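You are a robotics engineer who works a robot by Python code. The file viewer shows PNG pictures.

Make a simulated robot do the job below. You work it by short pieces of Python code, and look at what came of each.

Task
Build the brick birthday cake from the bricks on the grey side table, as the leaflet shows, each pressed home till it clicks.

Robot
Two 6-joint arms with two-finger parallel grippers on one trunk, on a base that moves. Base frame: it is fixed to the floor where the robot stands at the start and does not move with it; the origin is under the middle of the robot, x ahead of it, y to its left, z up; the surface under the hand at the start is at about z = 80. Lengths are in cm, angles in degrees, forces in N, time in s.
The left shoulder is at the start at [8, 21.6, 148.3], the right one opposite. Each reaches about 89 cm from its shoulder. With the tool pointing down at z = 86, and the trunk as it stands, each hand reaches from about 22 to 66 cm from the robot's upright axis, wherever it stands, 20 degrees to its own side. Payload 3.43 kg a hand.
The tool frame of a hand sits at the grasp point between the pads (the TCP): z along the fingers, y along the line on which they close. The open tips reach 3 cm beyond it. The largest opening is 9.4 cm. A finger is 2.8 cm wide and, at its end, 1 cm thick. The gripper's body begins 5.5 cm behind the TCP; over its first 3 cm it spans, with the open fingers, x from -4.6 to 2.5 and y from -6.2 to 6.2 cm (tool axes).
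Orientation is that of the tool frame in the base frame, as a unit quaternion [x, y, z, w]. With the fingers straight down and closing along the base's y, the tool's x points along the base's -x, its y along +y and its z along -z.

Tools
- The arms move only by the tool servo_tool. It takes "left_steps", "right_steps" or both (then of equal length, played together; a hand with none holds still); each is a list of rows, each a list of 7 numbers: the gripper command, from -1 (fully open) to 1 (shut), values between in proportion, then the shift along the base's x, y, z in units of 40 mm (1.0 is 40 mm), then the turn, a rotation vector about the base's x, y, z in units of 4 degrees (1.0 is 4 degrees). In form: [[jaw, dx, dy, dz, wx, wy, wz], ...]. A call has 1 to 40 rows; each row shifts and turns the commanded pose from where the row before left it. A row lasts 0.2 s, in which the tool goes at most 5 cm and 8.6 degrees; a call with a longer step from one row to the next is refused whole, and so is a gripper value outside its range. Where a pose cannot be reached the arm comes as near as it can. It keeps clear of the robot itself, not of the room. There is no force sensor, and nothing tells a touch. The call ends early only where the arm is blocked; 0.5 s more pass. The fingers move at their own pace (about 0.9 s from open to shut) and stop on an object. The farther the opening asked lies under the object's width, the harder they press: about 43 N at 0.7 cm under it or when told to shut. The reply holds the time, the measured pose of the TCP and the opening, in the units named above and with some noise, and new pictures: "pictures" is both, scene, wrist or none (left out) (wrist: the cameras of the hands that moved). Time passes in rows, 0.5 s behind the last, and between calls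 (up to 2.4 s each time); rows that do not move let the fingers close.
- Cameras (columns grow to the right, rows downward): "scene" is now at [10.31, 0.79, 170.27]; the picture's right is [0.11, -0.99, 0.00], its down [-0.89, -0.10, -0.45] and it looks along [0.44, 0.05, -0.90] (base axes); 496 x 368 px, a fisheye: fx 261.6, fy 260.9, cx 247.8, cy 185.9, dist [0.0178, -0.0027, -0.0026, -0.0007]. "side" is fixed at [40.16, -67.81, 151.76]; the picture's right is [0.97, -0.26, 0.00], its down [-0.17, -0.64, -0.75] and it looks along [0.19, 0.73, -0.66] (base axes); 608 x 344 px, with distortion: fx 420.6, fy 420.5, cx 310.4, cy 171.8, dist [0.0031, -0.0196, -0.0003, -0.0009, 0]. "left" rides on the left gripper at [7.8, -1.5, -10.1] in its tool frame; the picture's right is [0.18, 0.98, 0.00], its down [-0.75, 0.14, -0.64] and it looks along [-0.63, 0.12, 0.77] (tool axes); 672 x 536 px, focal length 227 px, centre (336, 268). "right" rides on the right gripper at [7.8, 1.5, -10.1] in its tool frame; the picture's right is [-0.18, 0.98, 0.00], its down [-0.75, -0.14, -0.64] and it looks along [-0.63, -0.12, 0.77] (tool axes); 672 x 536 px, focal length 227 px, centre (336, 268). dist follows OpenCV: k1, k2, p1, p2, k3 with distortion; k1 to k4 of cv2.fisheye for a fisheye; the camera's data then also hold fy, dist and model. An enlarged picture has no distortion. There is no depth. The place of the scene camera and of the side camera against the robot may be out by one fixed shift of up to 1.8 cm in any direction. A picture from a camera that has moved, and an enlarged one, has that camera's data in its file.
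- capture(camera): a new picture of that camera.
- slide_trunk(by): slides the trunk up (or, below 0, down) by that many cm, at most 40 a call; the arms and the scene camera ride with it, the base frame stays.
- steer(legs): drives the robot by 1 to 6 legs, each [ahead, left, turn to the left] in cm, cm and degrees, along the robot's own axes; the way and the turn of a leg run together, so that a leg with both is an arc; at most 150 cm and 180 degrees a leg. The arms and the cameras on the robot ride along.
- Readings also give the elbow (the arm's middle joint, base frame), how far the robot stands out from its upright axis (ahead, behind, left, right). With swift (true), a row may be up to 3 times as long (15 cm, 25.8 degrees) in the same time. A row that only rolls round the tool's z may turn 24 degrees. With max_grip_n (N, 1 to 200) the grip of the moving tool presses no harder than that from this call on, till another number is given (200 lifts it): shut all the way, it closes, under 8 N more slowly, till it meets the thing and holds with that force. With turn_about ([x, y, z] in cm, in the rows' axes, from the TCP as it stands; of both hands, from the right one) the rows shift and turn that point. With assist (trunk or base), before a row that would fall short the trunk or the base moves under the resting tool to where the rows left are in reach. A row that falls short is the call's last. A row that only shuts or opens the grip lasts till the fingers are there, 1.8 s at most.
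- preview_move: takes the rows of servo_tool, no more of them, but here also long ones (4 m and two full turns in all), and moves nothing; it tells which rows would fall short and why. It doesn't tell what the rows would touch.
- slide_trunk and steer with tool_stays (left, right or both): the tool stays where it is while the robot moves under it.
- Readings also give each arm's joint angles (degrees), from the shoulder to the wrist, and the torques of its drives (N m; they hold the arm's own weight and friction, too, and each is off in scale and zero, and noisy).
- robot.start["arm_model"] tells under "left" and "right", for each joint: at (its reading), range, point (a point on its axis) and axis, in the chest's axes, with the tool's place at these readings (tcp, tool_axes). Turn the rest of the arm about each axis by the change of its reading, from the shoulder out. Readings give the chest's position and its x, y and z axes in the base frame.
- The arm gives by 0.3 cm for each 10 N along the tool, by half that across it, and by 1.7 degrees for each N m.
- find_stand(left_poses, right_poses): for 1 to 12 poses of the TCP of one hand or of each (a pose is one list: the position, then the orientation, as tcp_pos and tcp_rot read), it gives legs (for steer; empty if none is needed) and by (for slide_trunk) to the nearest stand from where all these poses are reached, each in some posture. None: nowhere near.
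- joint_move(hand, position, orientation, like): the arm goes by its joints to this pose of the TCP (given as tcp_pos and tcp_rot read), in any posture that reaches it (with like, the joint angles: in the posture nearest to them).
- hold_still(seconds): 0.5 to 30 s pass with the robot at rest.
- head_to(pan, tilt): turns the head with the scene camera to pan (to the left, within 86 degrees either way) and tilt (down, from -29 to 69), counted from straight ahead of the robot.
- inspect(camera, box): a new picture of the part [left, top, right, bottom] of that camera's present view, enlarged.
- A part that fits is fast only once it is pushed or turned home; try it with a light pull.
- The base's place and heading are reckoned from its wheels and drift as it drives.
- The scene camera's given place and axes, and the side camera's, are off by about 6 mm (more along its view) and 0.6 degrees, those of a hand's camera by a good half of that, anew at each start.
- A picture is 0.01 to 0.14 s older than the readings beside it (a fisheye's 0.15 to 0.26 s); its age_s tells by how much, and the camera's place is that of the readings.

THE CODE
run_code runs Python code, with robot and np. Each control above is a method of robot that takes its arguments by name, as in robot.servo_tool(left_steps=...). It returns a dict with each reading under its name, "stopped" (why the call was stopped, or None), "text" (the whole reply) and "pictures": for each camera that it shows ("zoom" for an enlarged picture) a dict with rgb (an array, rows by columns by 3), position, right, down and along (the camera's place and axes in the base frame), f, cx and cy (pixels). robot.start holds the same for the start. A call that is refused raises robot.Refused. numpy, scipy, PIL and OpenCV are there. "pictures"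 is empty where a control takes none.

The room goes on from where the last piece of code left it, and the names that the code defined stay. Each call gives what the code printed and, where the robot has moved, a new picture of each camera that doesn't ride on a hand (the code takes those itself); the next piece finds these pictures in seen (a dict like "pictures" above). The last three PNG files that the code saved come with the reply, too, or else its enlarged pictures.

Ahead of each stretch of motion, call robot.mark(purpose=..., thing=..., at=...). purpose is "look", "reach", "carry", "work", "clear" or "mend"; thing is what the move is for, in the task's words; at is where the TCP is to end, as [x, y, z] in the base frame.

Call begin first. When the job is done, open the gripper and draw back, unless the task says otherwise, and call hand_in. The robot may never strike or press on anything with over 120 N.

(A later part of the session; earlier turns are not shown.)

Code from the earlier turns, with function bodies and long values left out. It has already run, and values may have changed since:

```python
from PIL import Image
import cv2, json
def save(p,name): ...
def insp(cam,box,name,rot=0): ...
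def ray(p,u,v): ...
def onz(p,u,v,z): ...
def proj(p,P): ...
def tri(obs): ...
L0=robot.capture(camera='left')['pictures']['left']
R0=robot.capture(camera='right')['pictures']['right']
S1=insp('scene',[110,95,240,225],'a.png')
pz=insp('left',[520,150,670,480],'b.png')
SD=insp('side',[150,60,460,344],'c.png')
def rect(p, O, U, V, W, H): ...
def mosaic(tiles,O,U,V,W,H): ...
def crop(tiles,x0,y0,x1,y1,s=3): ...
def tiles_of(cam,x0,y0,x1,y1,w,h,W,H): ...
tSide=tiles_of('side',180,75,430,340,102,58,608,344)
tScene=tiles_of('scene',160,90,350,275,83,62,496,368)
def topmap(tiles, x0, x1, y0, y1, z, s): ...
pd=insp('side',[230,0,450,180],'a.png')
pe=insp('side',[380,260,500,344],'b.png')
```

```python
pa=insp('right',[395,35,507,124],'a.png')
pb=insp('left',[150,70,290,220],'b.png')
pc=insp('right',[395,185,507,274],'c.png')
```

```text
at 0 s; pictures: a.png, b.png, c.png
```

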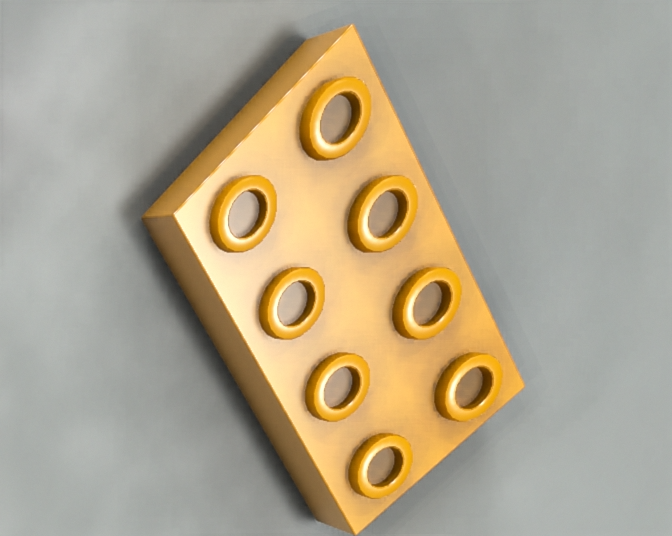

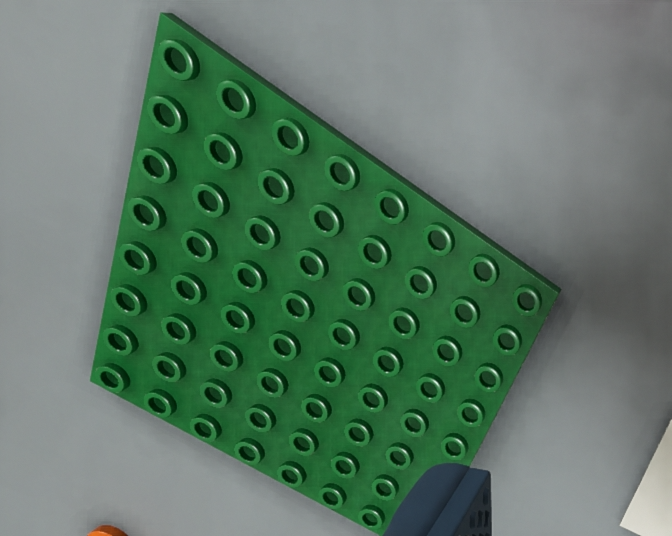

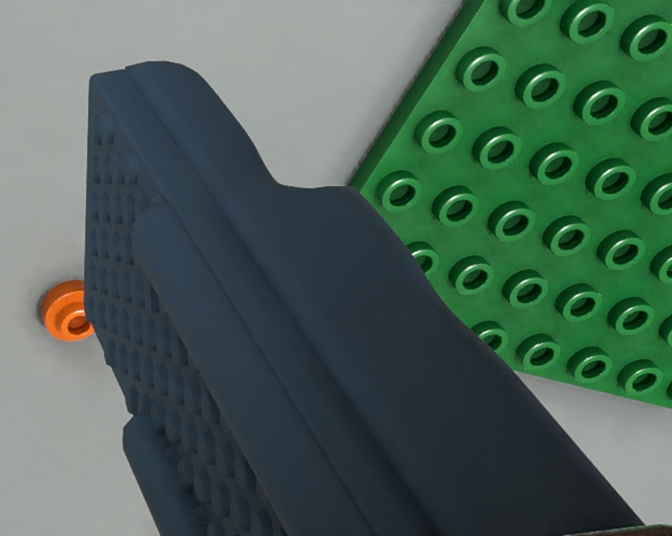

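```python
from scipy.spatial.transform import Rotation as Rot
from scipy.optimize import least_squares
from scipy.ndimage import map_coordinates, gaussian_filter
G=dict(p=1.6,ro=0.48,ri=0.30,sh=0.34,hb=1.92,hp=0.64,gap=0.02,rr=0.78)
KINDS={'brick':(4,2,'hb'),'plate':(4,2,'hp'),'base':(8,8,'hp'),'cyl':(1,1,'hb'),'dot':(1,1,'hp')}
def Rz(a): return Rot.from_euler('z',a,degrees=True).as_matrix()
def part(kind,x,y,z,yaw,name=''): return dict(kind=kind,t=np.array([x,y,z],float),R=Rz(yaw),name=name)
def yawof(R): return np.degrees(np.arctan2(R[1,0],R[0,0]))
def dims(kind,g=None):
    g=g or G; nx,ny,hk=KINDS[kind]; return nx*g['p']/2-g['gap'],ny*g['p']/2-g['gap'],g[hk]
def studs(kind,g=None):
    g=g or G; nx,ny,hk=KINDS[kind]
    return np.array([[(i-(nx-1)/2)*g['p'],(j-(ny-1)/2)*g['p']] for i in range(nx) for j in range(ny)])
def edges(kind,g=None,nc=16,camloc=None):
    g=g or G; a,b,h=dims(kind,g);P=[];T=[];K=[]
    th=(np.arange(nc)+.5)/nc*2*np.pi; c=np.stack([np.cos(th),np.sin(th),0*th],1); ct=np.stack([-np.sin(th),np.cos(th),0*th],1)
    for s in studs(kind,g):
        for r,k in ((g['ro'],0),(g['ri'],1)):
            P.append(c*r+[s[0],s[1],h+g['sh']]);T.append(ct);K+= [k]*nc
    if kind in('cyl','dot'):
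        n2=40; th=(np.arange(n2)+.5)/n2*2*np.pi; c=np.stack([np.cos(th),np.sin(th),0*th],1); ct=np.stack([-np.sin(th),np.cos(th),0*th],1)
        P.append(c*g['rr']+[0,0,h]);T.append(ct);K+=[2]*n2
        P.append(c*g['rr']+[0,0,0]);T.append(ct);K+=[3]*n2
        if camloc is not None:
            d=np.hypot(*camloc[:2])
            if d>1.2*g['rr']:
                a0=np.arctan2(camloc[1],camloc[0]); da=np.arccos(g['rr']/d); m=12 if kind=='cyl' else 4
                for s in(-1,1):
                    zz=(np.arange(m)+.5)/m*h
                    P.append(np.stack([g['rr']*np.cos(a0+s*da)+0*zz,g['rr']*np.sin(a0+s*da)+0*zz,zz],1));T.append(np.tile([0,0,1.],(m,1)));K+=[4]*m
    else:
        C=np.array([[a,b],[-a,b],[-a,-b],[a,-b]]); nx,ny,_=KINDS[kind]
        for i in range(4):
            A,B=C[i],C[(i+1)%4]; n=8*(nx if i%2==0 else ny); s=(np.arange(n)+.5)/n
            xy=A+(B-A)*s[:,None]; t=np.r_[(B-A)/np.linalg.norm(B-A),0]
            for z,k in((h,2),(0,3)):
                P.append(np.c_[xy,np.full(n,z)]);T.append(np.tile(t,(n,1)));K+=[k]*n
            m=8 if kind=='brick' else 3; zz=(np.arange(m)+.5)/m*h
            P.append(np.c_[np.tile(A,(m,1)),zz]);T.append(np.tile([0,0,1.],(m,1)));K+=[4]*m
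    return np.vstack(P),np.vstack(T),np.array(K)
def hit_box(o,P,lo,hi):
    d=P-o; d=np.where(abs(d)<1e-9,1e-9,d); t1=(lo-o)/d;t2=(hi-o)/d
    tn=np.minimum(t1,t2).max(1);tf=np.maximum(t1,t2).min(1)
    return (tn<tf)&(tn<1)&(tf>0)
def hit_cyl(o,P,c,r,z0,z1):
    d=P-o; dz=np.where(abs(d[:,2])<1e-9,1e-9,d[:,2]); ta=(z0-o[2])/dz;tb=(z1-o[2])/dz
    t0=np.clip(np.minimum(ta,tb),0,1);t1=np.clip(np.maximum(ta,tb),0,1)
    e=o[:2]-c; dd=(d[:,:2]**2).sum(1)+1e-12; ts=np.clip(-(d[:,:2]@e)/dd,t0,t1)
    return (np.linalg.norm(e+d[:,:2]*ts[:,None],axis=1)<r)&(t1>t0)
def occluded(o,P,parts,boxes=()):
    occ=np.zeros(len(P),bool); e=0.012
    for q in parts:
        if np.linalg.norm(q['t']-P.mean(0))>25: continue
        ol=(o-q['t'])@q['R'];Pl=(P-q['t'])@q['R'];a,b,h=dims(q['kind'])
        if q['kind'] in('cyl','dot'): occ|=hit_cyl(ol,Pl,np.zeros(2),G['rr']-e,e,h-e)
        else: occ|=hit_box(ol,Pl,np.array([-a+e,-b+e,e]),np.array([a-e,b-e,h-e]))
        for s in studs(q['kind']): occ|=hit_cyl(ol,Pl,s,G['ro']+0.02,h-0.01,h+G['sh']-0.03)
    for R,t,lo,hi in boxes: occ|=hit_box((o-t)@R,(P-t)@R,np.array(lo),np.array(hi))
    return occ
def prep(p):
    if 'im' not in p:
        p['im']=cv2.GaussianBlur(np.sqrt(np.asarray(p['rgb']).astype(np.float32)/255),(0,0),0.9)
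    return p['im']
def samp(p,uv):
    im=prep(p); sh=uv.shape[:-1]; f=uv.reshape(-1,2)
    return np.stack([map_coordinates(im[...,c],[f[:,1]-PO,f[:,0]-PO],order=1,mode='nearest') for c in range(3)],-1).reshape(*sh,3)
PO=0.5
def world(q,cam=None,g=None):
    cl=None if cam is None else (np.array(cam['position'])-q['t'])@q['R']
    P,T,K=edges(q['kind'],g,camloc=cl); return P@q['R'].T+q['t'],T@q['R'].T,K
def visible(p,q,parts,boxes=(),margin=4):
    P,T,K=world(q,p); uv=proj(p,P); H,W=p['rgb'].shape[:2]
    ok=(uv[:,0]>margin)&(uv[:,0]<W-margin)&(uv[:,1]>margin)&(uv[:,1]<H-margin)&((P-p['position'])@p['along']>1)
    if ok.any():
        ii=np.where(ok)[0]; ok[ii]=~occluded(np.array(p['position']),P[ii],[q]+[x for x in parts if x is not q],boxes)
    return ok
def normals(p,P,T):
    uv=proj(p,P); d=proj(p,P+0.01*T)-uv; d/=np.linalg.norm(d,axis=1)[:,None]+1e-12
    return uv,np.stack([-d[:,1],d[:,0]],1)
def search(p,uv,n,rng):
    s=np.arange(-rng-1,rng+1.01,0.5); v=samp(p,uv[:,None]+n[:,None]*s[None,:,None])
    gr=np.linalg.norm(v[:,2:]-v[:,:-2],axis=2); s2=s[1:-1]
    w=gr*np.exp(-0.5*(s2/(rng*0.8))**2)
    pk=np.zeros_like(gr,bool); pk[:,1:-1]=(gr[:,1:-1]>=gr[:,:-2])&(gr[:,1:-1]>=gr[:,2:])
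    k=np.clip((w*pk).argmax(1),1,len(s2)-2); i=np.arange(len(k))
    a,b,c=gr[i,k-1],gr[i,k],gr[i,k+1]; off=np.clip(0.5*(a-c)/(a-2*b+c-1e-9),-1,1)
    return s2[k]+0.5*off, b*pk[i,k]
def score(p,P,T):
    uv,n=normals(p,P,T); a=samp(p,uv+1.2*n);b=samp(p,uv-1.2*n)
    return np.minimum(np.linalg.norm(a-b,axis=1),0.12).mean()
def moved(q,v):
    r=dict(q); r['t']=q['t']+np.array(v[:3]); r['R']=Rot.from_rotvec(np.radians(v[3:6])).as_matrix()@q['R']; return r
def coarse(ps,q,parts=(),boxes=(),rxy=0.7,ryaw=4,step=0.1,ystep=2):
    data=[]
    for p in ps:
        ok=visible(p,q,parts,boxes)
        if ok.sum()>20:
            P,T,K=world(q,p); ii=np.where(ok)[0]; ii=ii[::max(1,len(ii)//250)]; data.append((p,P[ii],T[ii]))
    best=(-1,None); xs=np.arange(-rxy,rxy+1e-6,step); D=np.array([[x,y,0] for x in xs for y in xs])
    for a in ([0] if q['kind'] in('cyl','dot') else np.arange(-ryaw,ryaw+1e-6,ystep)):
        R=Rz(a); sc=np.zeros(len(D))
        for p,P,T in data:
            P2=(P-q['t'])@R.T+q['t']; uv0,n=normals(p,P2,T@R.T); uv=proj(p,P2[None]+D[:,None])
            k=max(1.2,0.4*step*p['f']/np.linalg.norm(q['t']-p['position']))
            sc+=np.minimum(np.linalg.norm(samp(p,uv+k*n)-samp(p,uv-k*n),axis=2),0.15).sum(1)
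        k=sc.argmax()
        if sc[k]>best[0]: best=(sc[k],[D[k,0],D[k,1],0,0,0,a])
    return moved(q,best[1])
def match(p,q,parts,boxes,rcm,kinds=(0,1,2,3,4)):
    ok=visible(p,q,parts,boxes); P,T,K=world(q,p); ok&=np.isin(K,kinds)
    if ok.sum()<8: return None
    ii=np.where(ok)[0]; uv,n=normals(p,P[ii],T[ii]); sc=p['f']/((q['t']-p['position'])@p['along'])
    d,g=search(p,uv,n,int(max(2,round(rcm*sc)))); m=g>0.012
    return dict(p=p,ii=ii[m],uv=(uv+n*d[:,None])[m],n=n[m],w=np.sqrt(np.minimum(g[m],0.08)/0.08),sc=sc,K=K[ii[m]],d=d[m],nvis=len(ii))
def fit(ps,q,parts=(),boxes=(),dof=(0,1,5),rs=(0.12,0.08,0.05,0.04),kinds=(0,1,2,3,4)):
    if q['kind'] in('cyl','dot'): dof=tuple(d for d in dof if d!=5)
    others=[x for x in parts if x is not q and (x['name']!=q['name'] or not q['name'])]
    for rcm in rs:
        M=[m for m in (match(p,q,others,boxes,rcm,kinds) for p in ps) if m is not None]
        if not M: return q,None
        PP=[world(q,m['p'])[0][m['ii']]-q['t'] for m in M]
        def res(x):
            v=np.zeros(6);v[list(dof)]=x; R=Rot.from_rotvec(np.radians(v[3:])).as_matrix()
            return np.concatenate([((proj(m['p'],P@R.T+q['t']+v[:3])-m['uv'])*m['n']).sum(1)*m['w'] for m,P in zip(M,PP)])
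        s=least_squares(res,np.zeros(len(dof)),loss='cauchy',f_scale=1.0)
        v=np.zeros(6);v[list(dof)]=s.x; q=moved(q,v)
    r=s.fun
    return q,dict(n=len(r),nvis=sum(m['nvis'] for m in M),med=round(float(np.median(abs(r))),2),inl=round(float((abs(r)<1.2).mean()),2))
def draw(p,qs,parts=(),boxes=(),name='a.png',s=2,crop=None):
    im=cv2.resize(np.asarray(p['rgb']).astype(np.uint8),None,fx=s,fy=s,interpolation=cv2.INTER_CUBIC)
    for q in qs:
        ok=visible(p,q,[x for x in parts if x['name']!=q['name']],boxes); P,T,K=world(q,p)
        for u,v in proj(p,P[ok]): cv2.circle(im,(int((u*s-.5)*8),int((v*s-.5)*8)),10,(255,0,0) if q['kind']=='base' else (0,255,255),-1,cv2.LINE_AA,3)
    if name: Image.fromarray(im).save(name)
    return im
def show(q): return '%s %s t=%s yaw=%.2f tilt=%s'%(q['name'],q['kind'],np.round(q['t'],3),yawof(q['R']),np.round(np.degrees(q['R'][:2,2]),2))
g0=part('base',54,0.2,80,-24,'G')
g1=coarse([pb],g0,rxy=0.9,ryaw=3,ystep=1); print(show(g1))
g2,info=fit([pb],g1,dof=(0,1,2,3,4,5),rs=(0.15,0.12,0.1,0.08,0.05,0.04));print(show(g2),info)
draw(pb,[g2],name='a.png')
o0=part('brick',38,-9.7,80,33,'Oa')
o1=coarse([pa],o0,rxy=0.9,ryaw=6,ystep=1); print(show(o1))
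o2,info=fit([pa],o1,dof=(0,1,2,3,4,5),rs=(0.15,0.12,0.1,0.08,0.05,0.04));print(show(o2),info)
draw(pa,[o2],name='b.png')
```

```text
G base t=[54.6 -0.7 80. ] yaw=-25.00 tilt=[0. 0.]
G base t=[54.599 -0.621 80.126] yaw=-25.03 tilt=[-0.24  0.19] {'n': 2278, 'nvis': 2384, 'med': 0.41, 'inl': 0.94}
Oa brick t=[ 38.3 -10.2  80. ] yaw=35.00 tilt=[0. 0.]
Oa brick t=[ 38.313 -10.201  79.994] yaw=34.52 tilt=[-0.34  0.15] {'n': 412, 'nvis': 422, 'med': 0.48, 'inl': 0.87}
at 0 s; pictures: a.png, b.png
```

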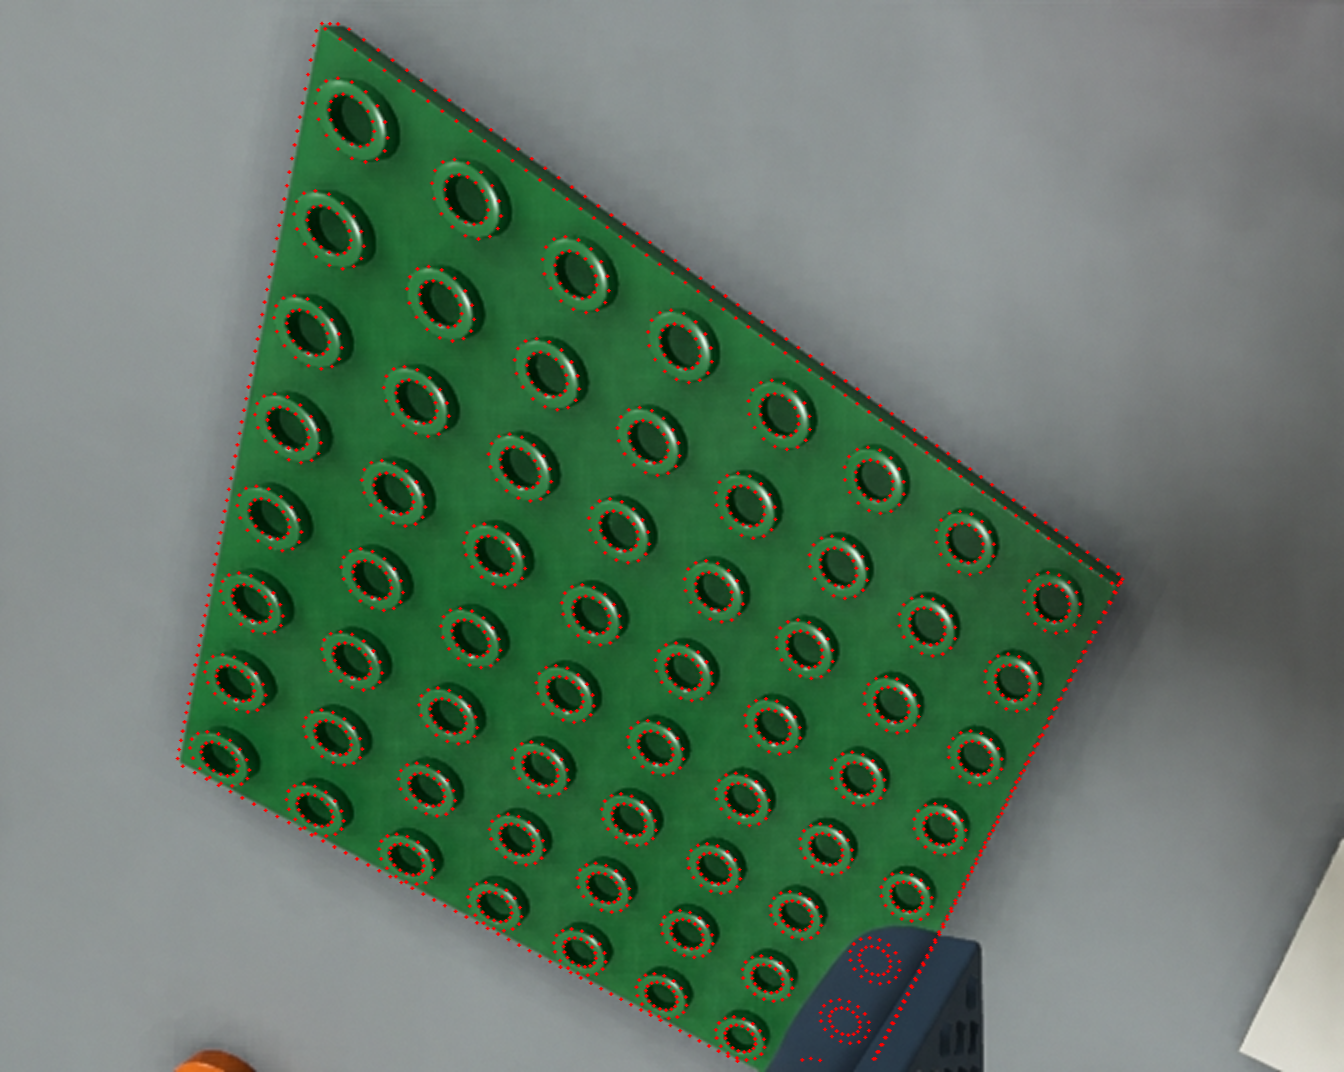

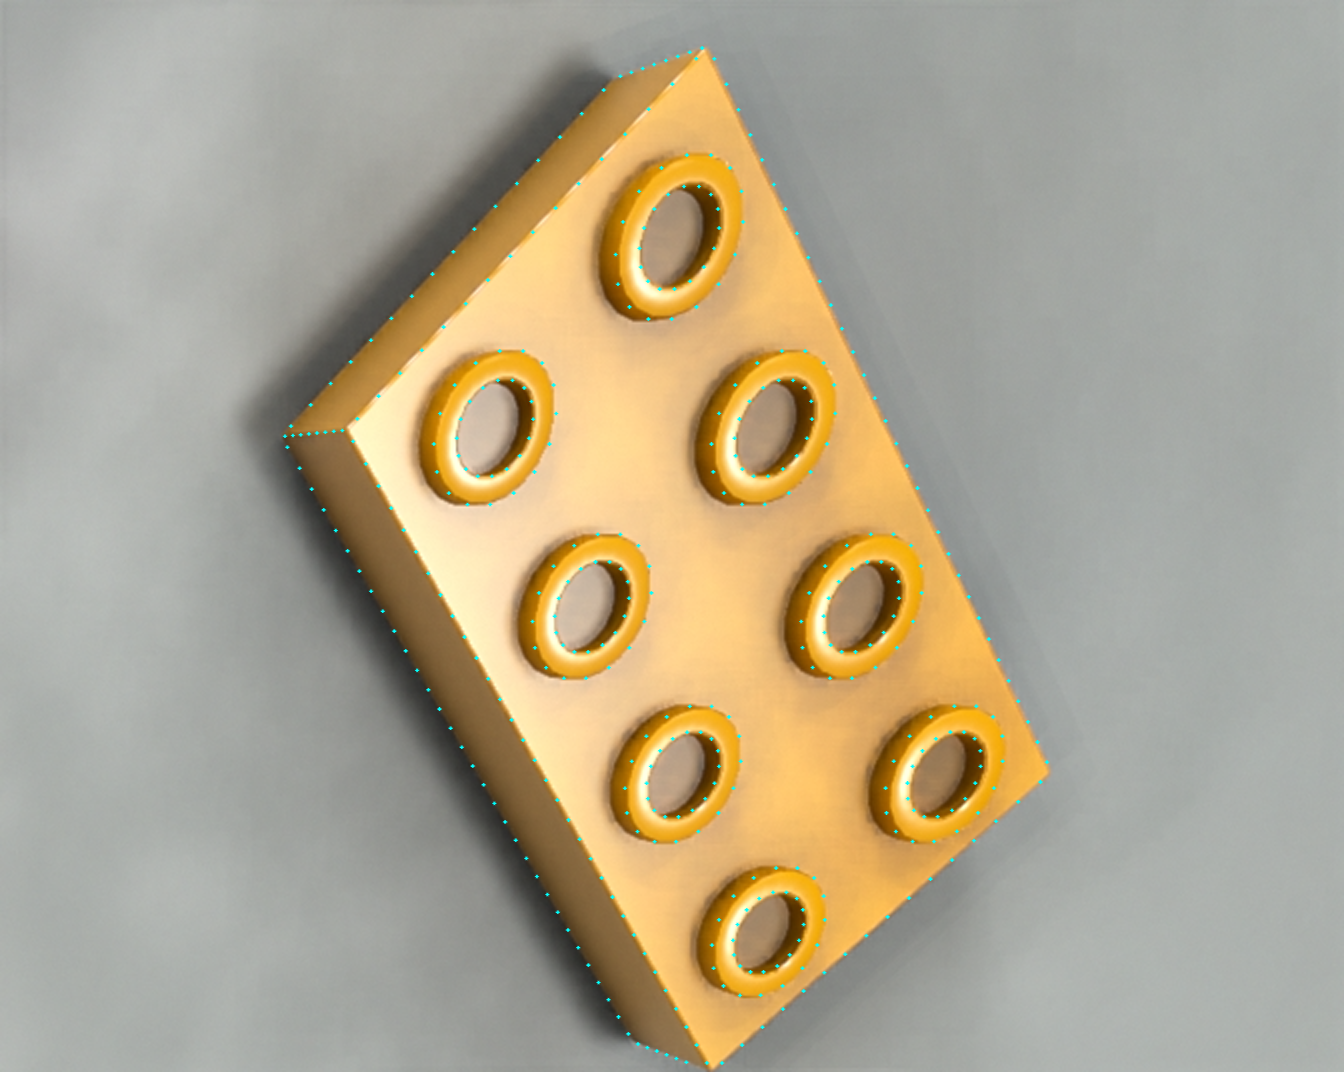

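```python
CAL={c:np.zeros(6) for c in('side','scene','left','right')}
SIZE={'side':(608,344),'scene':(496,368),'left':(672,536),'right':(672,536)}
def camR(p):
    R=np.stack([p['right'],p['down'],p['along']],1); u,s,vt=np.linalg.svd(R); return u@vt
def tag(p,cam):
    p['cam']=cam; p['R0']=camR(p); p['pos0']=np.array(p['position'],float); prep(p); return p
def cor(p,v=None):
    v=CAL[p['cam']] if v is None else v; r=dict(p); R=p['R0']@Rot.from_rotvec(np.radians(v[3:6])).as_matrix()
    r['position']=p['pos0']+p['R0']@v[:3]; r['right'],r['down'],r['along']=R.T; return r
def projraw(cam,p,P):
    X=(np.atleast_2d(P)-p['position'])@np.stack([p['right'],p['down'],p['along']],1)
    if cam=='scene':
        r=np.hypot(X[:,0],X[:,1])+1e-9; th=np.arctan2(r,X[:,2]); k=[0.0178,-0.0027,-0.0026,-0.0007]
        td=th*(1+k[0]*th**2+k[1]*th**4+k[2]*th**6+k[3]*th**8); return np.c_[247.8+261.6*td*X[:,0]/r,185.9+260.9*td*X[:,1]/r],X[:,2]
    return np.c_[p['cx']+p['f']*X[:,0]/X[:,2],p['cy']+p['f']*X[:,1]/X[:,2]],X[:,2]
def corners(q,m=0.6):
    a,b,h=dims(q['kind']); return np.array([[sx*(a+m),sy*(b+m),z] for sx in(-1,1) for sy in(-1,1) for z in(0,h+0.4)])@q['R'].T+q['t']
def zoom_on(cam,full,P):
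    uv,z=projraw(cam,full,P); W,H=SIZE[cam]
    if z.min()<1: return None
    lo=np.maximum(uv.min(0),0);hi=np.minimum(uv.max(0),[W,H])
    if (hi-lo).min()<3: return None
    c=(lo+hi)/2; w=min(W,max(hi[0]-lo[0],(hi[1]-lo[1])*W/H,W/6)); h=w*H/W
    x0=np.clip(c[0]-w/2,0,W-w);y0=np.clip(c[1]-h/2,0,H-h)
    return tag(robot.inspect(camera=cam,box=[int(x0),int(y0),min(W,int(x0+w+1)),min(H,int(y0+h+1))])['pictures']['zoom'],cam)
full={c:tag(robot.capture(camera=c)['pictures'][c],c) for c in SIZE}
init={'G':('base',54.6,-0.6,-25),'Ba':('brick',46.4,-24.3,-46),'Bb':('brick',73.6,-13.5,6),'Bc':('brick',74.3,2.3,-28),'Bd':('brick',76.8,33.9,14),
'Wa':('plate',62.6,-23.3,58),'Wb':('plate',77.8,13.4,-33),'Wc':('plate',87.5,22.8,-20),'Wd':('plate',77.5,44,86),
'Pa':('brick',33.6,-20.6,59),'Pb':('brick',39.8,8,86),'Pc':('brick',73.2,-5.2,-5),'Pd':('brick',90,34.8,72),
'Oa':('brick',38.3,-10.2,34.5),'Ob':('brick',72.6,23.8,-17),
'Ra':('cyl',58.1,-29.6,0),'Rb':('cyl',82,3.2,0),'La':('cyl',67.2,9.6,0),'Lb':('cyl',85.8,43.4,0),'Da':('dot',64.6,-10,0),'Db':('dot',56.5,-13.9,0)}
PARTS={k:part(v[0],v[1],v[2],80,v[3],k) for k,v in init.items()}
vis={'side':[k for k in init if k not in('Pb',)],'scene':['G','Ba','Bb','Bc','Wa','Wb','Pa','Pb','Pc','Oa','Ra','Rb','La','Lb','Da','Db'],
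'left':['G','Pb','Wa','Bb','Da','Db','La'],'right':['G','Pa','Oa','Pb','Ba','Wa','Ra','La','Ob','Wb','Wc','Pd']}
vis['scene'].remove('Ra')
Z={}
for c in vis:
    for k in vis[c]: Z[c,k]=zoom_on(c,full[c],corners(PARTS[k]))
FIT={}
import time; t0=time.time()
for (c,k),p in Z.items():
    q=PARTS[k]
    if c=='side': q=moved(q,[0.9,0,0,0,0,0])
    if k=='G': q=moved(q,{'side':[0,0,0,0,0,0],'scene':[-0.6,0.7,0,0,0,0]}.get(c,[0]*6))
    q=coarse([p],q,rxy=0.7 if k=='G' else 1.2,ryaw=2 if k=='G' else 6,step=0.1,ystep=2)
    q,info=fit([p],q,rs=(0.2,0.15,0.1)); FIT[c,k]=q
    print(c,show(q),info)
print(time.time()-t0)
```

```text
side G base t=[55.909 -1.319 80.   ] yaw=-24.93 tilt=[0. 0.] {'n': 1541, 'nvis': 2426, 'med': 0.83, 'inl': 0.69}
side Ba brick t=[ 46.664 -23.758  80.   ] yaw=-49.33 tilt=[0. 0.] {'n': 409, 'nvis': 424, 'med': 0.8, 'inl': 0.59}
side Bb brick t=[ 75.021 -13.18   80.   ] yaw=6.32 tilt=[0. 0.] {'n': 422, 'nvis': 424, 'med': 0.94, 'inl': 0.62}
side Bc brick t=[75.629  3.038 80.   ] yaw=-32.08 tilt=[0. 0.] {'n': 407, 'nvis': 414, 'med': 0.9, 'inl': 0.63}
side Bd brick t=[77.266 34.488 80.   ] yaw=11.82 tilt=[0. 0.] {'n': 408, 'nvis': 410, 'med': 0.85, 'inl': 0.77}
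side Wa plate t=[ 63.457 -22.773  80.   ] yaw=57.94 tilt=[0. 0.] {'n': 409, 'nvis': 411, 'med': 0.97, 'inl': 0.63}
side Wb plate t=[79.317 14.714 80.   ] yaw=-38.53 tilt=[0. 0.] {'n': 352, 'nvis': 397, 'med': 0.77, 'inl': 0.74}
side Wc plate t=[88.437 23.926 80.   ] yaw=-20.81 tilt=[0. 0.] {'n': 346, 'nvis': 393, 'med': 0.62, 'inl': 0.75}
side Wd plate t=[78.562 45.153 80.   ] yaw=84.23 tilt=[0. 0.] {'n': 336, 'nvis': 399, 'med': 0.73, 'inl': 0.73}
side Pa brick t=[ 33.712 -19.522  80.   ] yaw=55.29 tilt=[0. 0.] {'n': 419, 'nvis': 424, 'med': 0.99, 'inl': 0.57}
side Pc brick t=[74.481 -4.421 80.   ] yaw=-9.26 tilt=[0. 0.] {'n': 416, 'nvis': 419, 'med': 1.04, 'inl': 0.58}
side Pd brick t=[91.117 35.717 80.   ] yaw=70.87 tilt=[0. 0.] {'n': 394, 'nvis': 415, 'med': 0.51, 'inl': 0.85}
side Oa brick t=[38.451 -9.109 80.   ] yaw=34.11 tilt=[0. 0.] {'n': 421, 'nvis': 424, 'med': 1.01, 'inl': 0.58}
side Ob brick t=[73.316 24.533 80.   ] yaw=-16.60 tilt=[0. 0.] {'n': 408, 'nvis': 409, 'med': 0.75, 'inl': 0.69}
side Ra cyl t=[ 58.466 -29.241  80.   ] yaw=0.00 tilt=[0. 0.] {'n': 118, 'nvis': 118, 'med': 0.39, 'inl': 0.83}
side Rb cyl t=[83.782  3.969 80.   ] yaw=0.00 tilt=[0. 0.] {'n': 110, 'nvis': 112, 'med': 0.47, 'inl': 0.81}
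side La cyl t=[68.668 10.682 80.   ] yaw=0.00 tilt=[0. 0.] {'n': 109, 'nvis': 111, 'med': 0.42, 'inl': 0.85}
side Lb cyl t=[87.66  44.497 80.   ] yaw=0.00 tilt=[0. 0.] {'n': 110, 'nvis': 110, 'med': 0.39, 'inl': 0.85}
side Da dot t=[65.758 -9.408 80.   ] yaw=0.00 tilt=[0. 0.] {'n': 101, 'nvis': 101, 'med': 0.61, 'inl': 0.73}
side Db dot t=[ 57.37  -13.249  80.   ] yaw=0.00 tilt=[0. 0.] {'n': 99, 'nvis': 102, 'med': 0.57, 'inl': 0.83}
scene G base t=[54.026  0.188 80.   ] yaw=-24.56 tilt=[0. 0.] {'n': 2404, 'nvis': 2441, 'med': 0.38, 'inl': 0.78}
scene Ba brick t=[ 46.158 -24.127  80.   ] yaw=-48.89 tilt=[0. 0.] {'n': 420, 'nvis': 424, 'med': 0.22, 'inl': 0.98}
scene Bb brick t=[ 73.784 -13.426  80.   ] yaw=7.56 tilt=[0. 0.] {'n': 410, 'nvis': 424, 'med': 0.26, 'inl': 0.93}
scene Bc brick t=[74.18   2.441 80.   ] yaw=-31.90 tilt=[0. 0.] {'n': 421, 'nvis': 424, 'med': 0.27, 'inl': 0.9}
scene Wa plate t=[ 62.575 -22.997  80.   ] yaw=58.68 tilt=[0. 0.] {'n': 402, 'nvis': 410, 'med': 0.32, 'inl': 0.95}
scene Wb plate t=[77.593 14.049 80.   ] yaw=-37.96 tilt=[0. 0.] {'n': 353, 'nvis': 409, 'med': 0.32, 'inl': 0.91}
scene Pa brick t=[ 33.407 -20.219  80.   ] yaw=56.17 tilt=[0. 0.] {'n': 416, 'nvis': 425, 'med': 0.38, 'inl': 0.99}
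scene Pb brick t=[39.8    8.451 80.   ] yaw=81.02 tilt=[0. 0.] {'n': 395, 'nvis': 424, 'med': 0.32, 'inl': 0.97}
scene Pc brick t=[73.129 -4.918 80.   ] yaw=-8.26 tilt=[0. 0.] {'n': 421, 'nvis': 426, 'med': 0.28, 'inl': 0.94}
scene Oa brick t=[37.981 -9.831 80.   ] yaw=35.27 tilt=[0. 0.] {'n': 417, 'nvis': 424, 'med': 0.38, 'inl': 0.96}
scene Rb cyl t=[82.036  3.426 80.   ] yaw=0.00 tilt=[0. 0.] {'n': 118, 'nvis': 118, 'med': 0.48, 'inl': 0.86}
scene La cyl t=[67.336  9.892 80.   ] yaw=0.00 tilt=[0. 0.] {'n': 112, 'nvis': 118, 'med': 0.33, 'inl': 0.93}
scene Lb cyl t=[85.444 43.149 80.   ] yaw=0.00 tilt=[0. 0.] {'n': 111, 'nvis': 114, 'med': 0.44, 'inl': 0.94}
scene Da dot t=[64.665 -9.828 80.   ] yaw=0.00 tilt=[0. 0.] {'n': 98, 'nvis': 102, 'med': 0.42, 'inl': 0.93}
scene Db dot t=[ 56.525 -13.688  80.   ] yaw=0.00 tilt=[0. 0.] {'n': 100, 'nvis': 102, 'med': 0.36, 'inl': 0.94}
left G base t=[54.632 -0.668 80.   ] yaw=-25.08 tilt=[0. 0.] {'n': 2300, 'nvis': 2441, 'med': 0.48, 'inl': 0.89}
left Pb brick t=[40.266  7.685 80.   ] yaw=80.21 tilt=[0. 0.] {'n': 346, 'nvis': 346, 'med': 0.9, 'inl': 0.62}
left Wa plate t=[ 62.897 -24.022  80.   ] yaw=57.96 tilt=[0. 0.] {'n': 395, 'nvis': 396, 'med': 0.79, 'inl': 0.65}
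left Bb brick t=[ 74.295 -14.595  80.   ] yaw=7.01 tilt=[0. 0.] {'n': 409, 'nvis': 409, 'med': 0.78, 'inl': 0.66}
left Da dot t=[ 65.135 -10.812  80.   ] yaw=0.00 tilt=[0. 0.] {'n': 96, 'nvis': 96, 'med': 0.81, 'inl': 0.65}
left Db dot t=[ 56.879 -14.571  80.   ] yaw=0.00 tilt=[0. 0.] {'n': 97, 'nvis': 97, 'med': 0.84, 'inl': 0.58}
left La cyl t=[67.929  8.891 80.   ] yaw=0.00 tilt=[0. 0.] {'n': 116, 'nvis': 118, 'med': 0.58, 'inl': 0.8}
right G base t=[54.703 -0.326 80.   ] yaw=-25.09 tilt=[0. 0.] {'n': 2199, 'nvis': 2421, 'med': 1.1, 'inl': 0.54}
right Pa brick t=[ 33.657 -20.448  80.   ] yaw=55.56 tilt=[0. 0.] {'n': 401, 'nvis': 401, 'med': 0.58, 'inl': 0.73}
right Oa brick t=[ 38.304 -10.197  80.   ] yaw=34.57 tilt=[0. 0.] {'n': 424, 'nvis': 424, 'med': 0.46, 'inl': 0.89}
right Pb brick t=[40.297  8.047 80.   ] yaw=80.29 tilt=[0. 0.] {'n': 325, 'nvis': 325, 'med': 0.79, 'inl': 0.66}
right Ba brick t=[ 46.337 -24.498  80.   ] yaw=-49.48 tilt=[0. 0.] {'n': 421, 'nvis': 424, 'med': 0.48, 'inl': 0.86}
right Wa plate t=[ 62.904 -23.623  80.   ] yaw=57.85 tilt=[0. 0.] {'n': 408, 'nvis': 409, 'med': 0.53, 'inl': 0.82}
right Ra cyl t=[ 57.984 -29.957  80.   ] yaw=0.00 tilt=[0. 0.] {'n': 118, 'nvis': 118, 'med': 0.72, 'inl': 0.79}
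right La cyl t=[68.174  9.388 80.   ] yaw=0.00 tilt=[0. 0.] {'n': 110, 'nvis': 110, 'med': 0.64, 'inl': 0.68}
right Ob brick t=[72.826 23.113 80.   ] yaw=-16.41 tilt=[0. 0.] {'n': 403, 'nvis': 406, 'med': 1.05, 'inl': 0.55}
right Wb plate t=[78.751 13.59  80.   ] yaw=-38.38 tilt=[0. 0.] {'n': 379, 'nvis': 390, 'med': 0.59, 'inl': 0.77}
right Wc plate t=[88.202 23.165 80.   ] yaw=-20.92 tilt=[0. 0.] {'n': 372, 'nvis': 385, 'med': 0.7, 'inl': 0.7}
right Pd brick t=[90.642 34.368 80.   ] yaw=71.38 tilt=[0. 0.] {'n': 388, 'nvis': 403, 'med': 0.92, 'inl': 0.66}
29.715715885162354
at 0 s; pictures: 136_zoom.png, 137_zoom.png, 138_zoom.png
```

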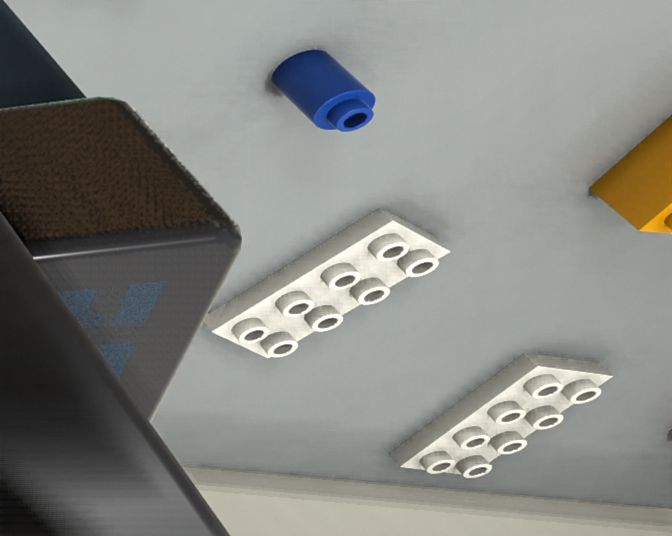

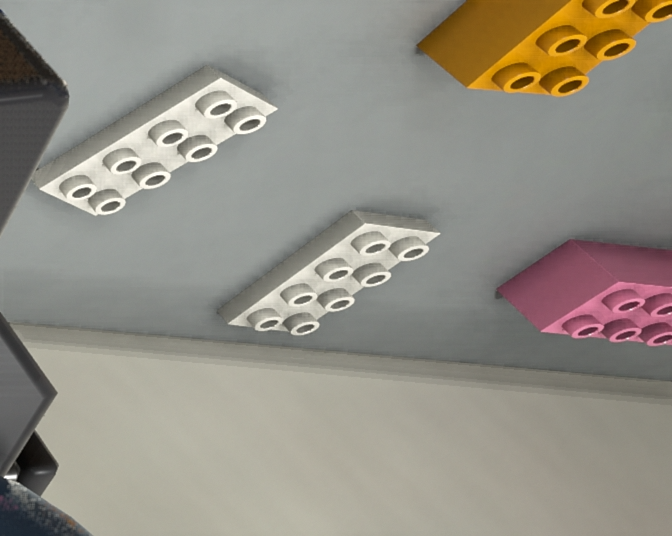

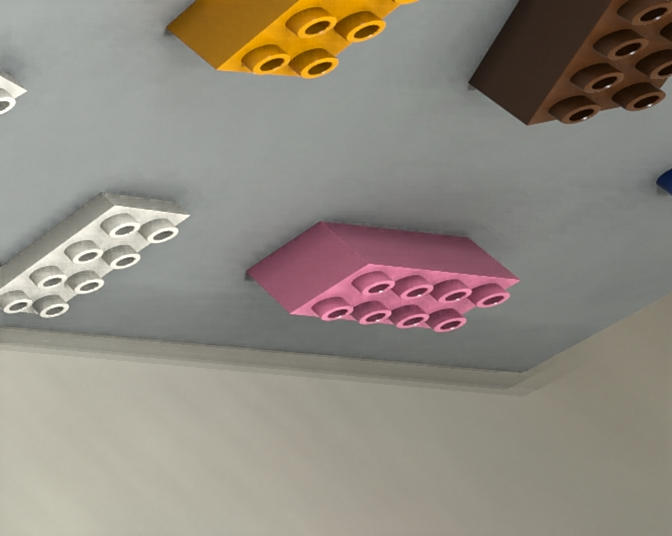

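```python
names=list(PARTS); cams=list(SIZE); gk=['ro','ri','sh','hb','hp','gap','rr']
def run_ba(Ms,free_g=True):
    x0=np.r_[np.concatenate([[PARTS[k]['t'][0],PARTS[k]['t'][1],yawof(PARTS[k]['R'])] for k in names]),np.concatenate([CAL[c] for c in cams]),PARTS['G']['t'][2],[G[k] for k in gk]]
    nP=3*len(names)
    sig={'side':[1.2]*3+[.5]*3,'scene':[1.2]*3+[.5]*3,'left':[.2]*3+[.25]*3,'right':[.2]*3+[.25]*3}
    def unpack(x):
        g=dict(G); g.update(zip(gk,x[nP+25:]))
        return {k:part(PARTS[k]['kind'],x[3*i],x[3*i+1],x[nP+24],x[3*i+2],k) for i,k in enumerate(names)},{c:x[nP+6*i:nP+6*i+6] for i,c in enumerate(cams)},g
    # edge points are linear in the geometry: precompute
    lin={}
    for (c,k),m in Ms.items():
        q=FIT[c,k]; cl=(m['p']['position']-q['t'])@q['R']; P0=edges(q['kind'],G,camloc=cl)[0][m['ii']]
        J=[(edges(q['kind'],{**G,a:G[a]+1e-3},camloc=cl)[0][m['ii']]-P0)/1e-3 for a in gk]; lin[c,k]=(P0,np.stack(J,-1))
    gv=np.array([G[a] for a in gk])
    def res(x):
        Q,C,g=unpack(x); out=[]
        for (c,k),m in Ms.items():
            P=lin[c,k][0]+lin[c,k][1]@(x[nP+25:]-gv); P=P@Q[k]['R'].T+Q[k]['t']
            r=((proj(cor(Z[c,k],C[c]),P)-m['uv'])*m['n']).sum(1)*m['w']
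            out.append(np.sign(r)*np.sqrt(np.log1p(r*r))*(0.5 if k=='G' else 1))
        for c in cams: out.append(3*C[c]/sig[c])
        out.append(0.01*(x[:nP]-x0[:nP])); out.append((x[nP+25:]-gv)*(1 if free_g else 1e4))
        return np.concatenate(out)
    s=least_squares(res,x0,max_nfev=25); return unpack(s.x),s
for k in names:
    c=[c for c in('right','left','scene','side') if (c,k) in FIT][0]; PARTS[k]=FIT[c,k]
t0=time.time()
for it in range(3):
    Ms={}
    for (c,k),p in Z.items():
        if it>0: FIT[c,k]=fit([cor(p)],PARTS[k],rs=(0.1,))[0]
        m=match(cor(p),FIT[c,k],[],[],0.1 if it==0 else 0.06)
        if m: Ms[c,k]=m
    (Q,C,g),s=run_ba(Ms); PARTS.update(Q);CAL.update(C);G.update(g)
    print(it,s.cost,np.median(abs(s.fun)),{k:round(v,3) for k,v in G.items()},time.time()-t0)
for c in cams: print(c,np.round(CAL[c],3))
for k in names: print(show(PARTS[k]))
Image.fromarray(np.zeros((8,8,3),np.uint8)).save('a.png')
```

```text
0 4474.158629450448 0.2907281342975734 {'p': 1.6, 'ro': np.float64(0.459), 'ri': np.float64(0.291), 'sh': np.float64(0.416), 'hb': np.float64(1.875), 'hp': np.float64(0.578), 'gap': np.float64(0.025), 'rr': np.float64(0.773)} 26.06570863723755
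1 1543.1999110000306 0.1708572691598509 {'p': 1.6, 'ro': np.float64(0.461), 'ri': np.float64(0.29), 'sh': np.float64(0.424), 'hb': np.float64(1.868), 'hp': np.float64(0.582), 'gap': np.float64(0.026), 'rr': np.float64(0.772)} 41.63918137550354
2 1475.0221050175123 0.1663248856088653 {'p': 1.6, 'ro': np.float64(0.461), 'ri': np.float64(0.29), 'sh': np.float64(0.425), 'hb': np.float64(1.868), 'hp': np.float64(0.582), 'gap': np.float64(0.026), 'rr': np.float64(0.771)} 55.76838541030884
side [-0.237  0.927  1.043 -0.124 -0.065 -0.027]
scene [0.096 1.203 0.871 0.826 0.413 0.374]
left [-0.044  0.01  -0.065  0.173  0.202  0.117]
right [ 0.056  0.045  0.012  0.235 -0.179 -0.214]
G base t=[54.459 -0.549 80.089] yaw=-25.02 tilt=[ 0. -0.]
Ba brick t=[ 46.2   -24.548  80.089] yaw=-49.39 tilt=[ 0. -0.]
Bb brick t=[ 73.917 -14.289  80.089] yaw=6.89 tilt=[0. 0.]
Bc brick t=[74.455  1.508 80.089] yaw=-32.24 tilt=[ 0. -0.]
Bd brick t=[76.012 32.146 80.089] yaw=12.17 tilt=[0. 0.]
Wa plate t=[ 62.624 -23.66   80.089] yaw=58.04 tilt=[0. 0.]
Wb plate t=[78.007 13.046 80.089] yaw=-38.03 tilt=[ 0. -0.]
Wc plate t=[87.179 22.374 80.089] yaw=-20.56 tilt=[ 0. -0.]
Wd plate t=[77.276 42.423 80.089] yaw=84.48 tilt=[0. 0.]
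Pa brick t=[ 33.562 -20.521  80.089] yaw=55.59 tilt=[0. 0.]
Pb brick t=[40.141  7.745 80.089] yaw=80.37 tilt=[0. 0.]
Pc brick t=[73.359 -5.776 80.089] yaw=-8.78 tilt=[ 0. -0.]
Pd brick t=[89.451 33.239 80.089] yaw=71.04 tilt=[0. 0.]
Oa brick t=[ 38.186 -10.312  80.089] yaw=34.59 tilt=[0. 0.]
Ob brick t=[72.162 22.405 80.089] yaw=-16.19 tilt=[ 0. -0.]
Ra cyl t=[ 57.772 -29.971  80.089] yaw=6.89 tilt=[0. 0.]
Rb cyl t=[82.427  2.43  80.089] yaw=-41.47 tilt=[ 0. -0.]
La cyl t=[67.668  8.98  80.089] yaw=7.48 tilt=[0. 0.]
Lb cyl t=[86.126 41.918 80.089] yaw=12.91 tilt=[0. 0.]
Da dot t=[ 64.865 -10.586  80.089] yaw=-7.03 tilt=[ 0. -0.]
Db dot t=[ 56.677 -14.342  80.089] yaw=6.07 tilt=[0. 0.]
at 0 s; pictures: a.png
```

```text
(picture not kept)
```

```python
def zi(cam,box,name=None,s=1):
    p=tag(robot.inspect(camera=cam,box=box)['pictures']['zoom'],cam)
    if name:
        im=Image.fromarray(np.asarray(p['rgb']).astype(np.uint8)); im=im.resize((im.width*s,im.height*s),Image.BICUBIC); im.save(name)
    return p
z1=zi('side',[250,0,400,85],'a.png',2)
z2=zi('side',[0,150,260,344],'b.png',2)
z3=zi('right',[540,90,672,350],'c.png',2)
```

```text
at 0 s; pictures: a.png, b.png, c.png
```

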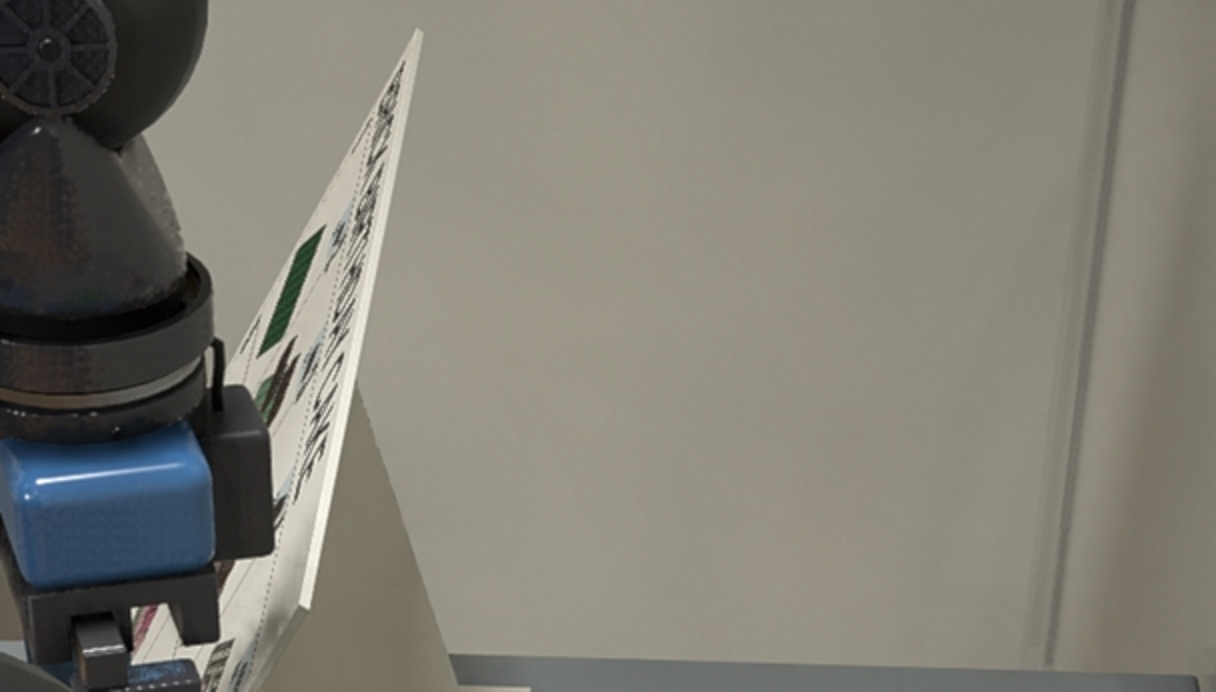

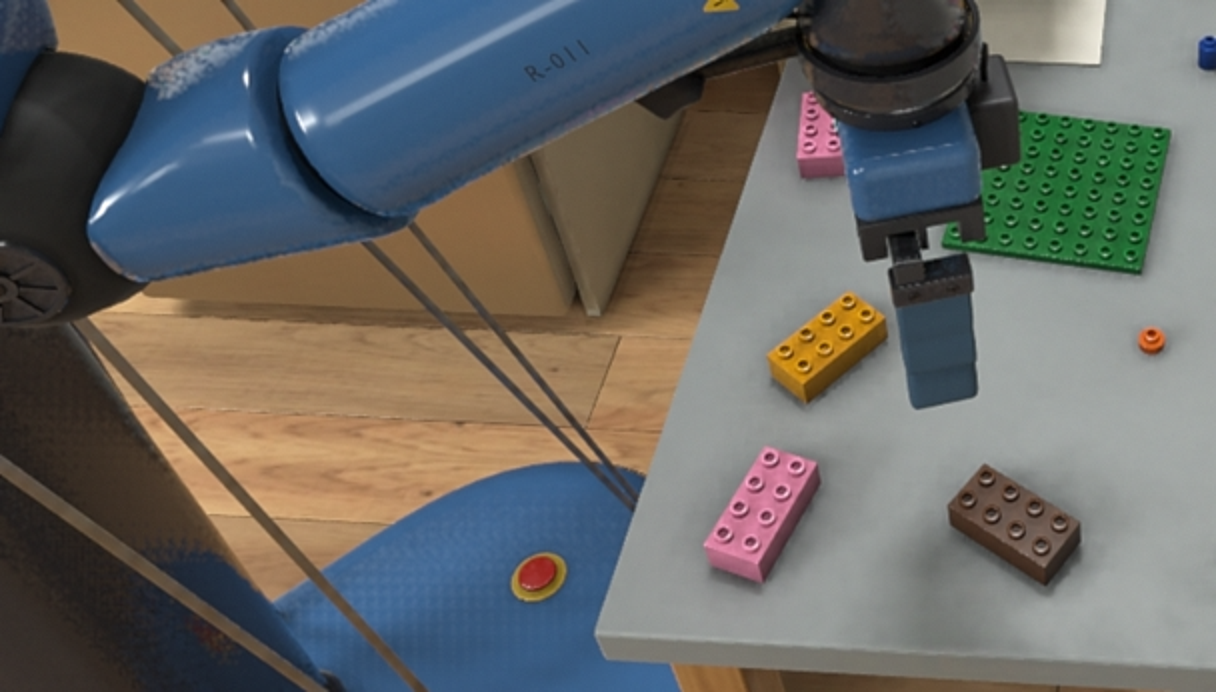

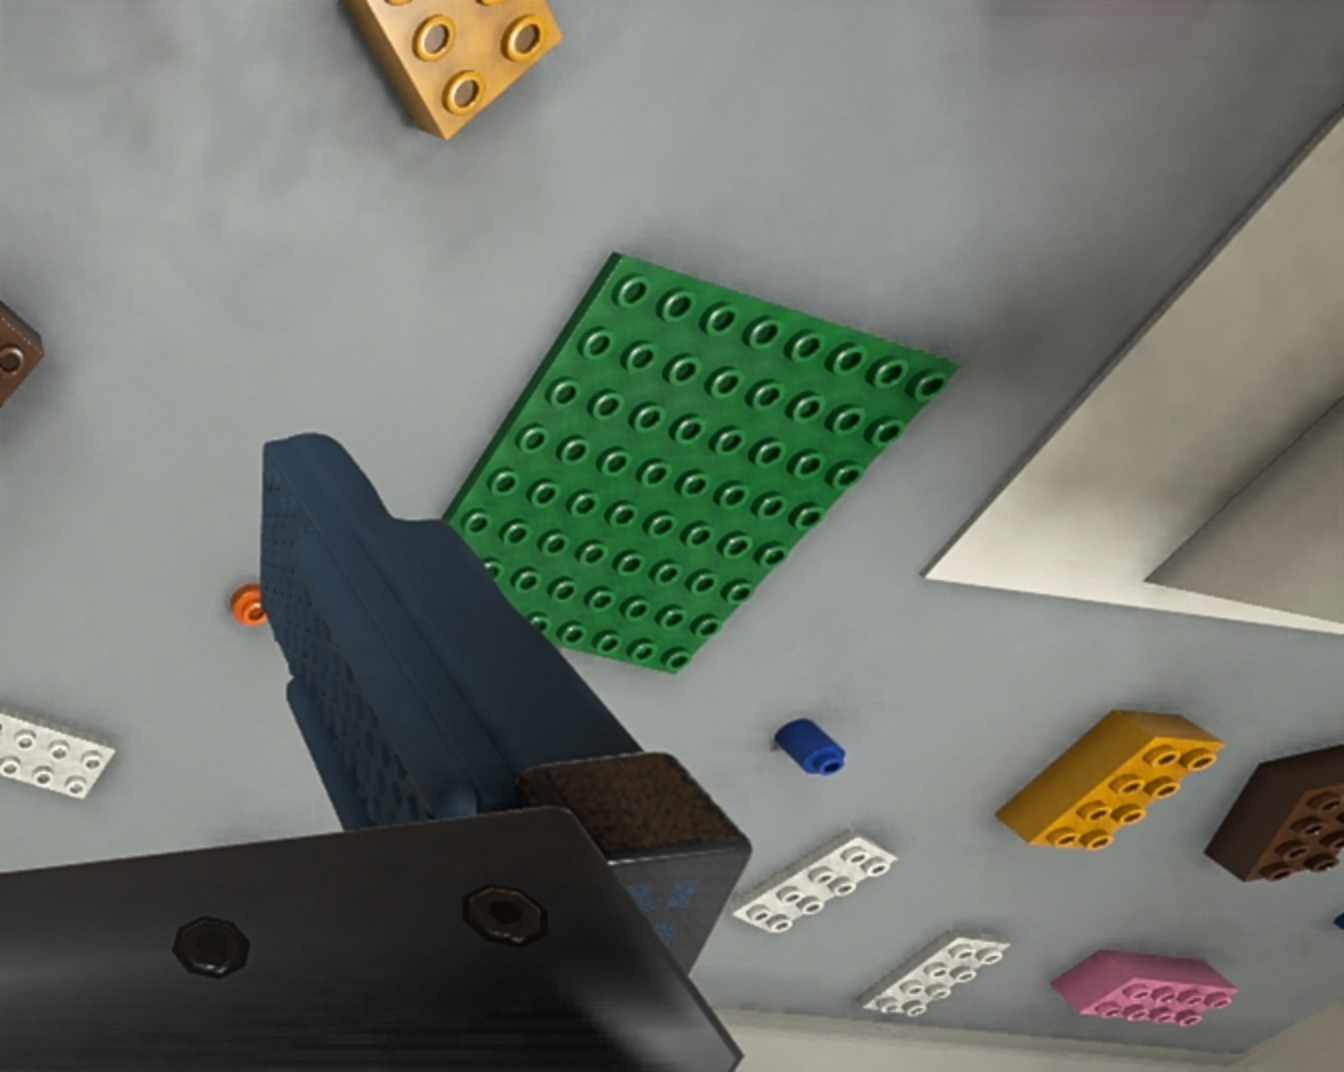

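```python
tag(S1,'scene');tag(pz,'left');tag(L0,'left');tag(R0,'right');tag(pd,'side');tag(pe,'side');tag(SD,'side')
cS,cz,cL,cR,c1,c2,c3=map(cor,(S1,pz,L0,R0,z1,z2,z3))
TL,e=tri([(cS,61,58),(cz,622,513),(c1,418/2,29/2)]);print('TL',TL,e)
BL,e=tri([(cS,84,311),(cz,540,140)]);print('BL',BL,e)
BR,e=tri([(cS,402,446),(cL,373,68)]);print('BR',BR,e)
TR=onz(c1,299/2,602/2,TL[2]);print('TR',TR)
ZT=80.08
tNR=onz(c2,596/2,633/2,ZT); tNL=onz(cS,48,327,ZT); tFL=onz(cS,274,45,ZT); tFL2=onz(c1,1196/2,675/2,ZT); tFR=onz(cor(pe),335,340,ZT)
print(tNR,tNL,tFL,tFL2,tFR)
tv=(tNL-tNR);tv/=np.linalg.norm(tv); nv=np.array([tv[1],-tv[0],0]); print('n yaw',np.degrees(np.arctan2(nv[1],nv[0])))
def nt(P): return np.round([np.dot(P,nv),np.dot(P,tv),P[2]],1)
for n_,P in dict(TL=TL,TR=TR,BL=BL,BR=BR,tNR=tNR,tNL=tNL,tFL=tFL,tFL2=tFL2,tFR=tFR,standFR=onz(c3,922/2,575/2,ZT+.2)).items(): print(n_,nt(P))
for k in names: print(k,nt(PARTS[k]['t']),round(yawof(PARTS[k]['R'])-np.degrees(np.arctan2(nv[1],nv[0])),1))
# wall corner line
for (u,v) in [(1125/2,0),(1050/2,660/2)]:
    d=ray(c1,u,v);o=c1['position']
    for n_ in (80,82,84,86): print(n_,nt(o+d*(n_-o@nv)/(d@nv)),end=' ')
    print()
# wall foot seen by scene
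pw=zi('scene',[90,150,170,230],'a.png',2)
pw2=zi('scene',[360,190,440,260],'b.png',2)
pw3=zi('scene',[230,220,350,300],'c.png',2)
```

```text
TL [ 69.14292149  51.81558906 106.57868322] [array([-0.3, -0.3]), array([0. , 0.7]), array([-0.3,  0.9])]
BL [54.6821472  56.34556355 80.93028868] [array([-0. , -0.2]), array([ 0. , -0.3])]
BR [41.77471377 16.6494621  80.79663494] [array([-0.8, -0. ]), array([-0.9, -0. ])]
TR [ 56.03389354  12.19462471 106.57868322]
[ 24.71141383 -24.64826892  80.08      ] [52.566211   60.34849003 80.08      ] [99.87381264 44.45748857 80.08      ] [99.9256438  44.97464241 80.08      ] [ 71.91097697 -39.95491559  80.08      ]
n yaw -18.144797377801705
TL [ 49.6  70.8 106.6]
TR [ 49.4  29.  106.6]
BL [34.4 70.6 80.9]
BR [34.5 28.8 80.8]
tNR [ 31.2 -15.7  80.1]
tNL [31.2 73.7 80.1]
tFL [81.1 73.3 80.1]
tFL2 [81.  73.9 80.1]
tFR [ 80.8 -15.6  80.1]
standFR [53.6 28.8 80.3]
G [51.9 16.4 80.1] -6.9
Ba [51.5 -8.9 80.1] -31.2
Bb [74.7  9.4 80.1] 25.0
Bc [70.3 24.6 80.1] -14.1
Bd [62.2 54.2 80.1] 30.3
Wa [66.9 -3.  80.1] 76.2
Wb [70.1 36.7 80.1] -19.9
Wc [75.9 48.4 80.1] -2.4
Wd [60.2 64.4 80.1] 102.6
Pa [38.3 -9.  80.1] 73.7
Pb [35.7 19.9 80.1] 98.5
Pc [71.5 17.4 80.1] 9.4
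Pd [74.7 59.4 80.1] 89.2
Oa [39.5  2.1 80.1] 52.7
Ob [61.6 43.8 80.1] 2.0
Ra [ 64.2 -10.5  80.1] 25.0
Rb [77.6 28.  80.1] -23.3
La [61.5 29.6 80.1] 25.6
Lb [68.8 66.7 80.1] 31.1
Da [64.9 10.1 80.1] 11.1
Db [58.3  4.  80.1] 24.2
80 [ 80.  115.7  92.6] 82 [ 82.  131.7  87.1] 84 [ 84.  147.7  81.6] 86 [ 86.  163.7  76.1] 
80 [ 80.  113.8  58.4] 82 [ 82.  129.5  49.6] 84 [ 84.  145.3  40.9] 86 [ 86.  161.1  32.1]
at 0 s; pictures: a.png, b.png, c.png
```

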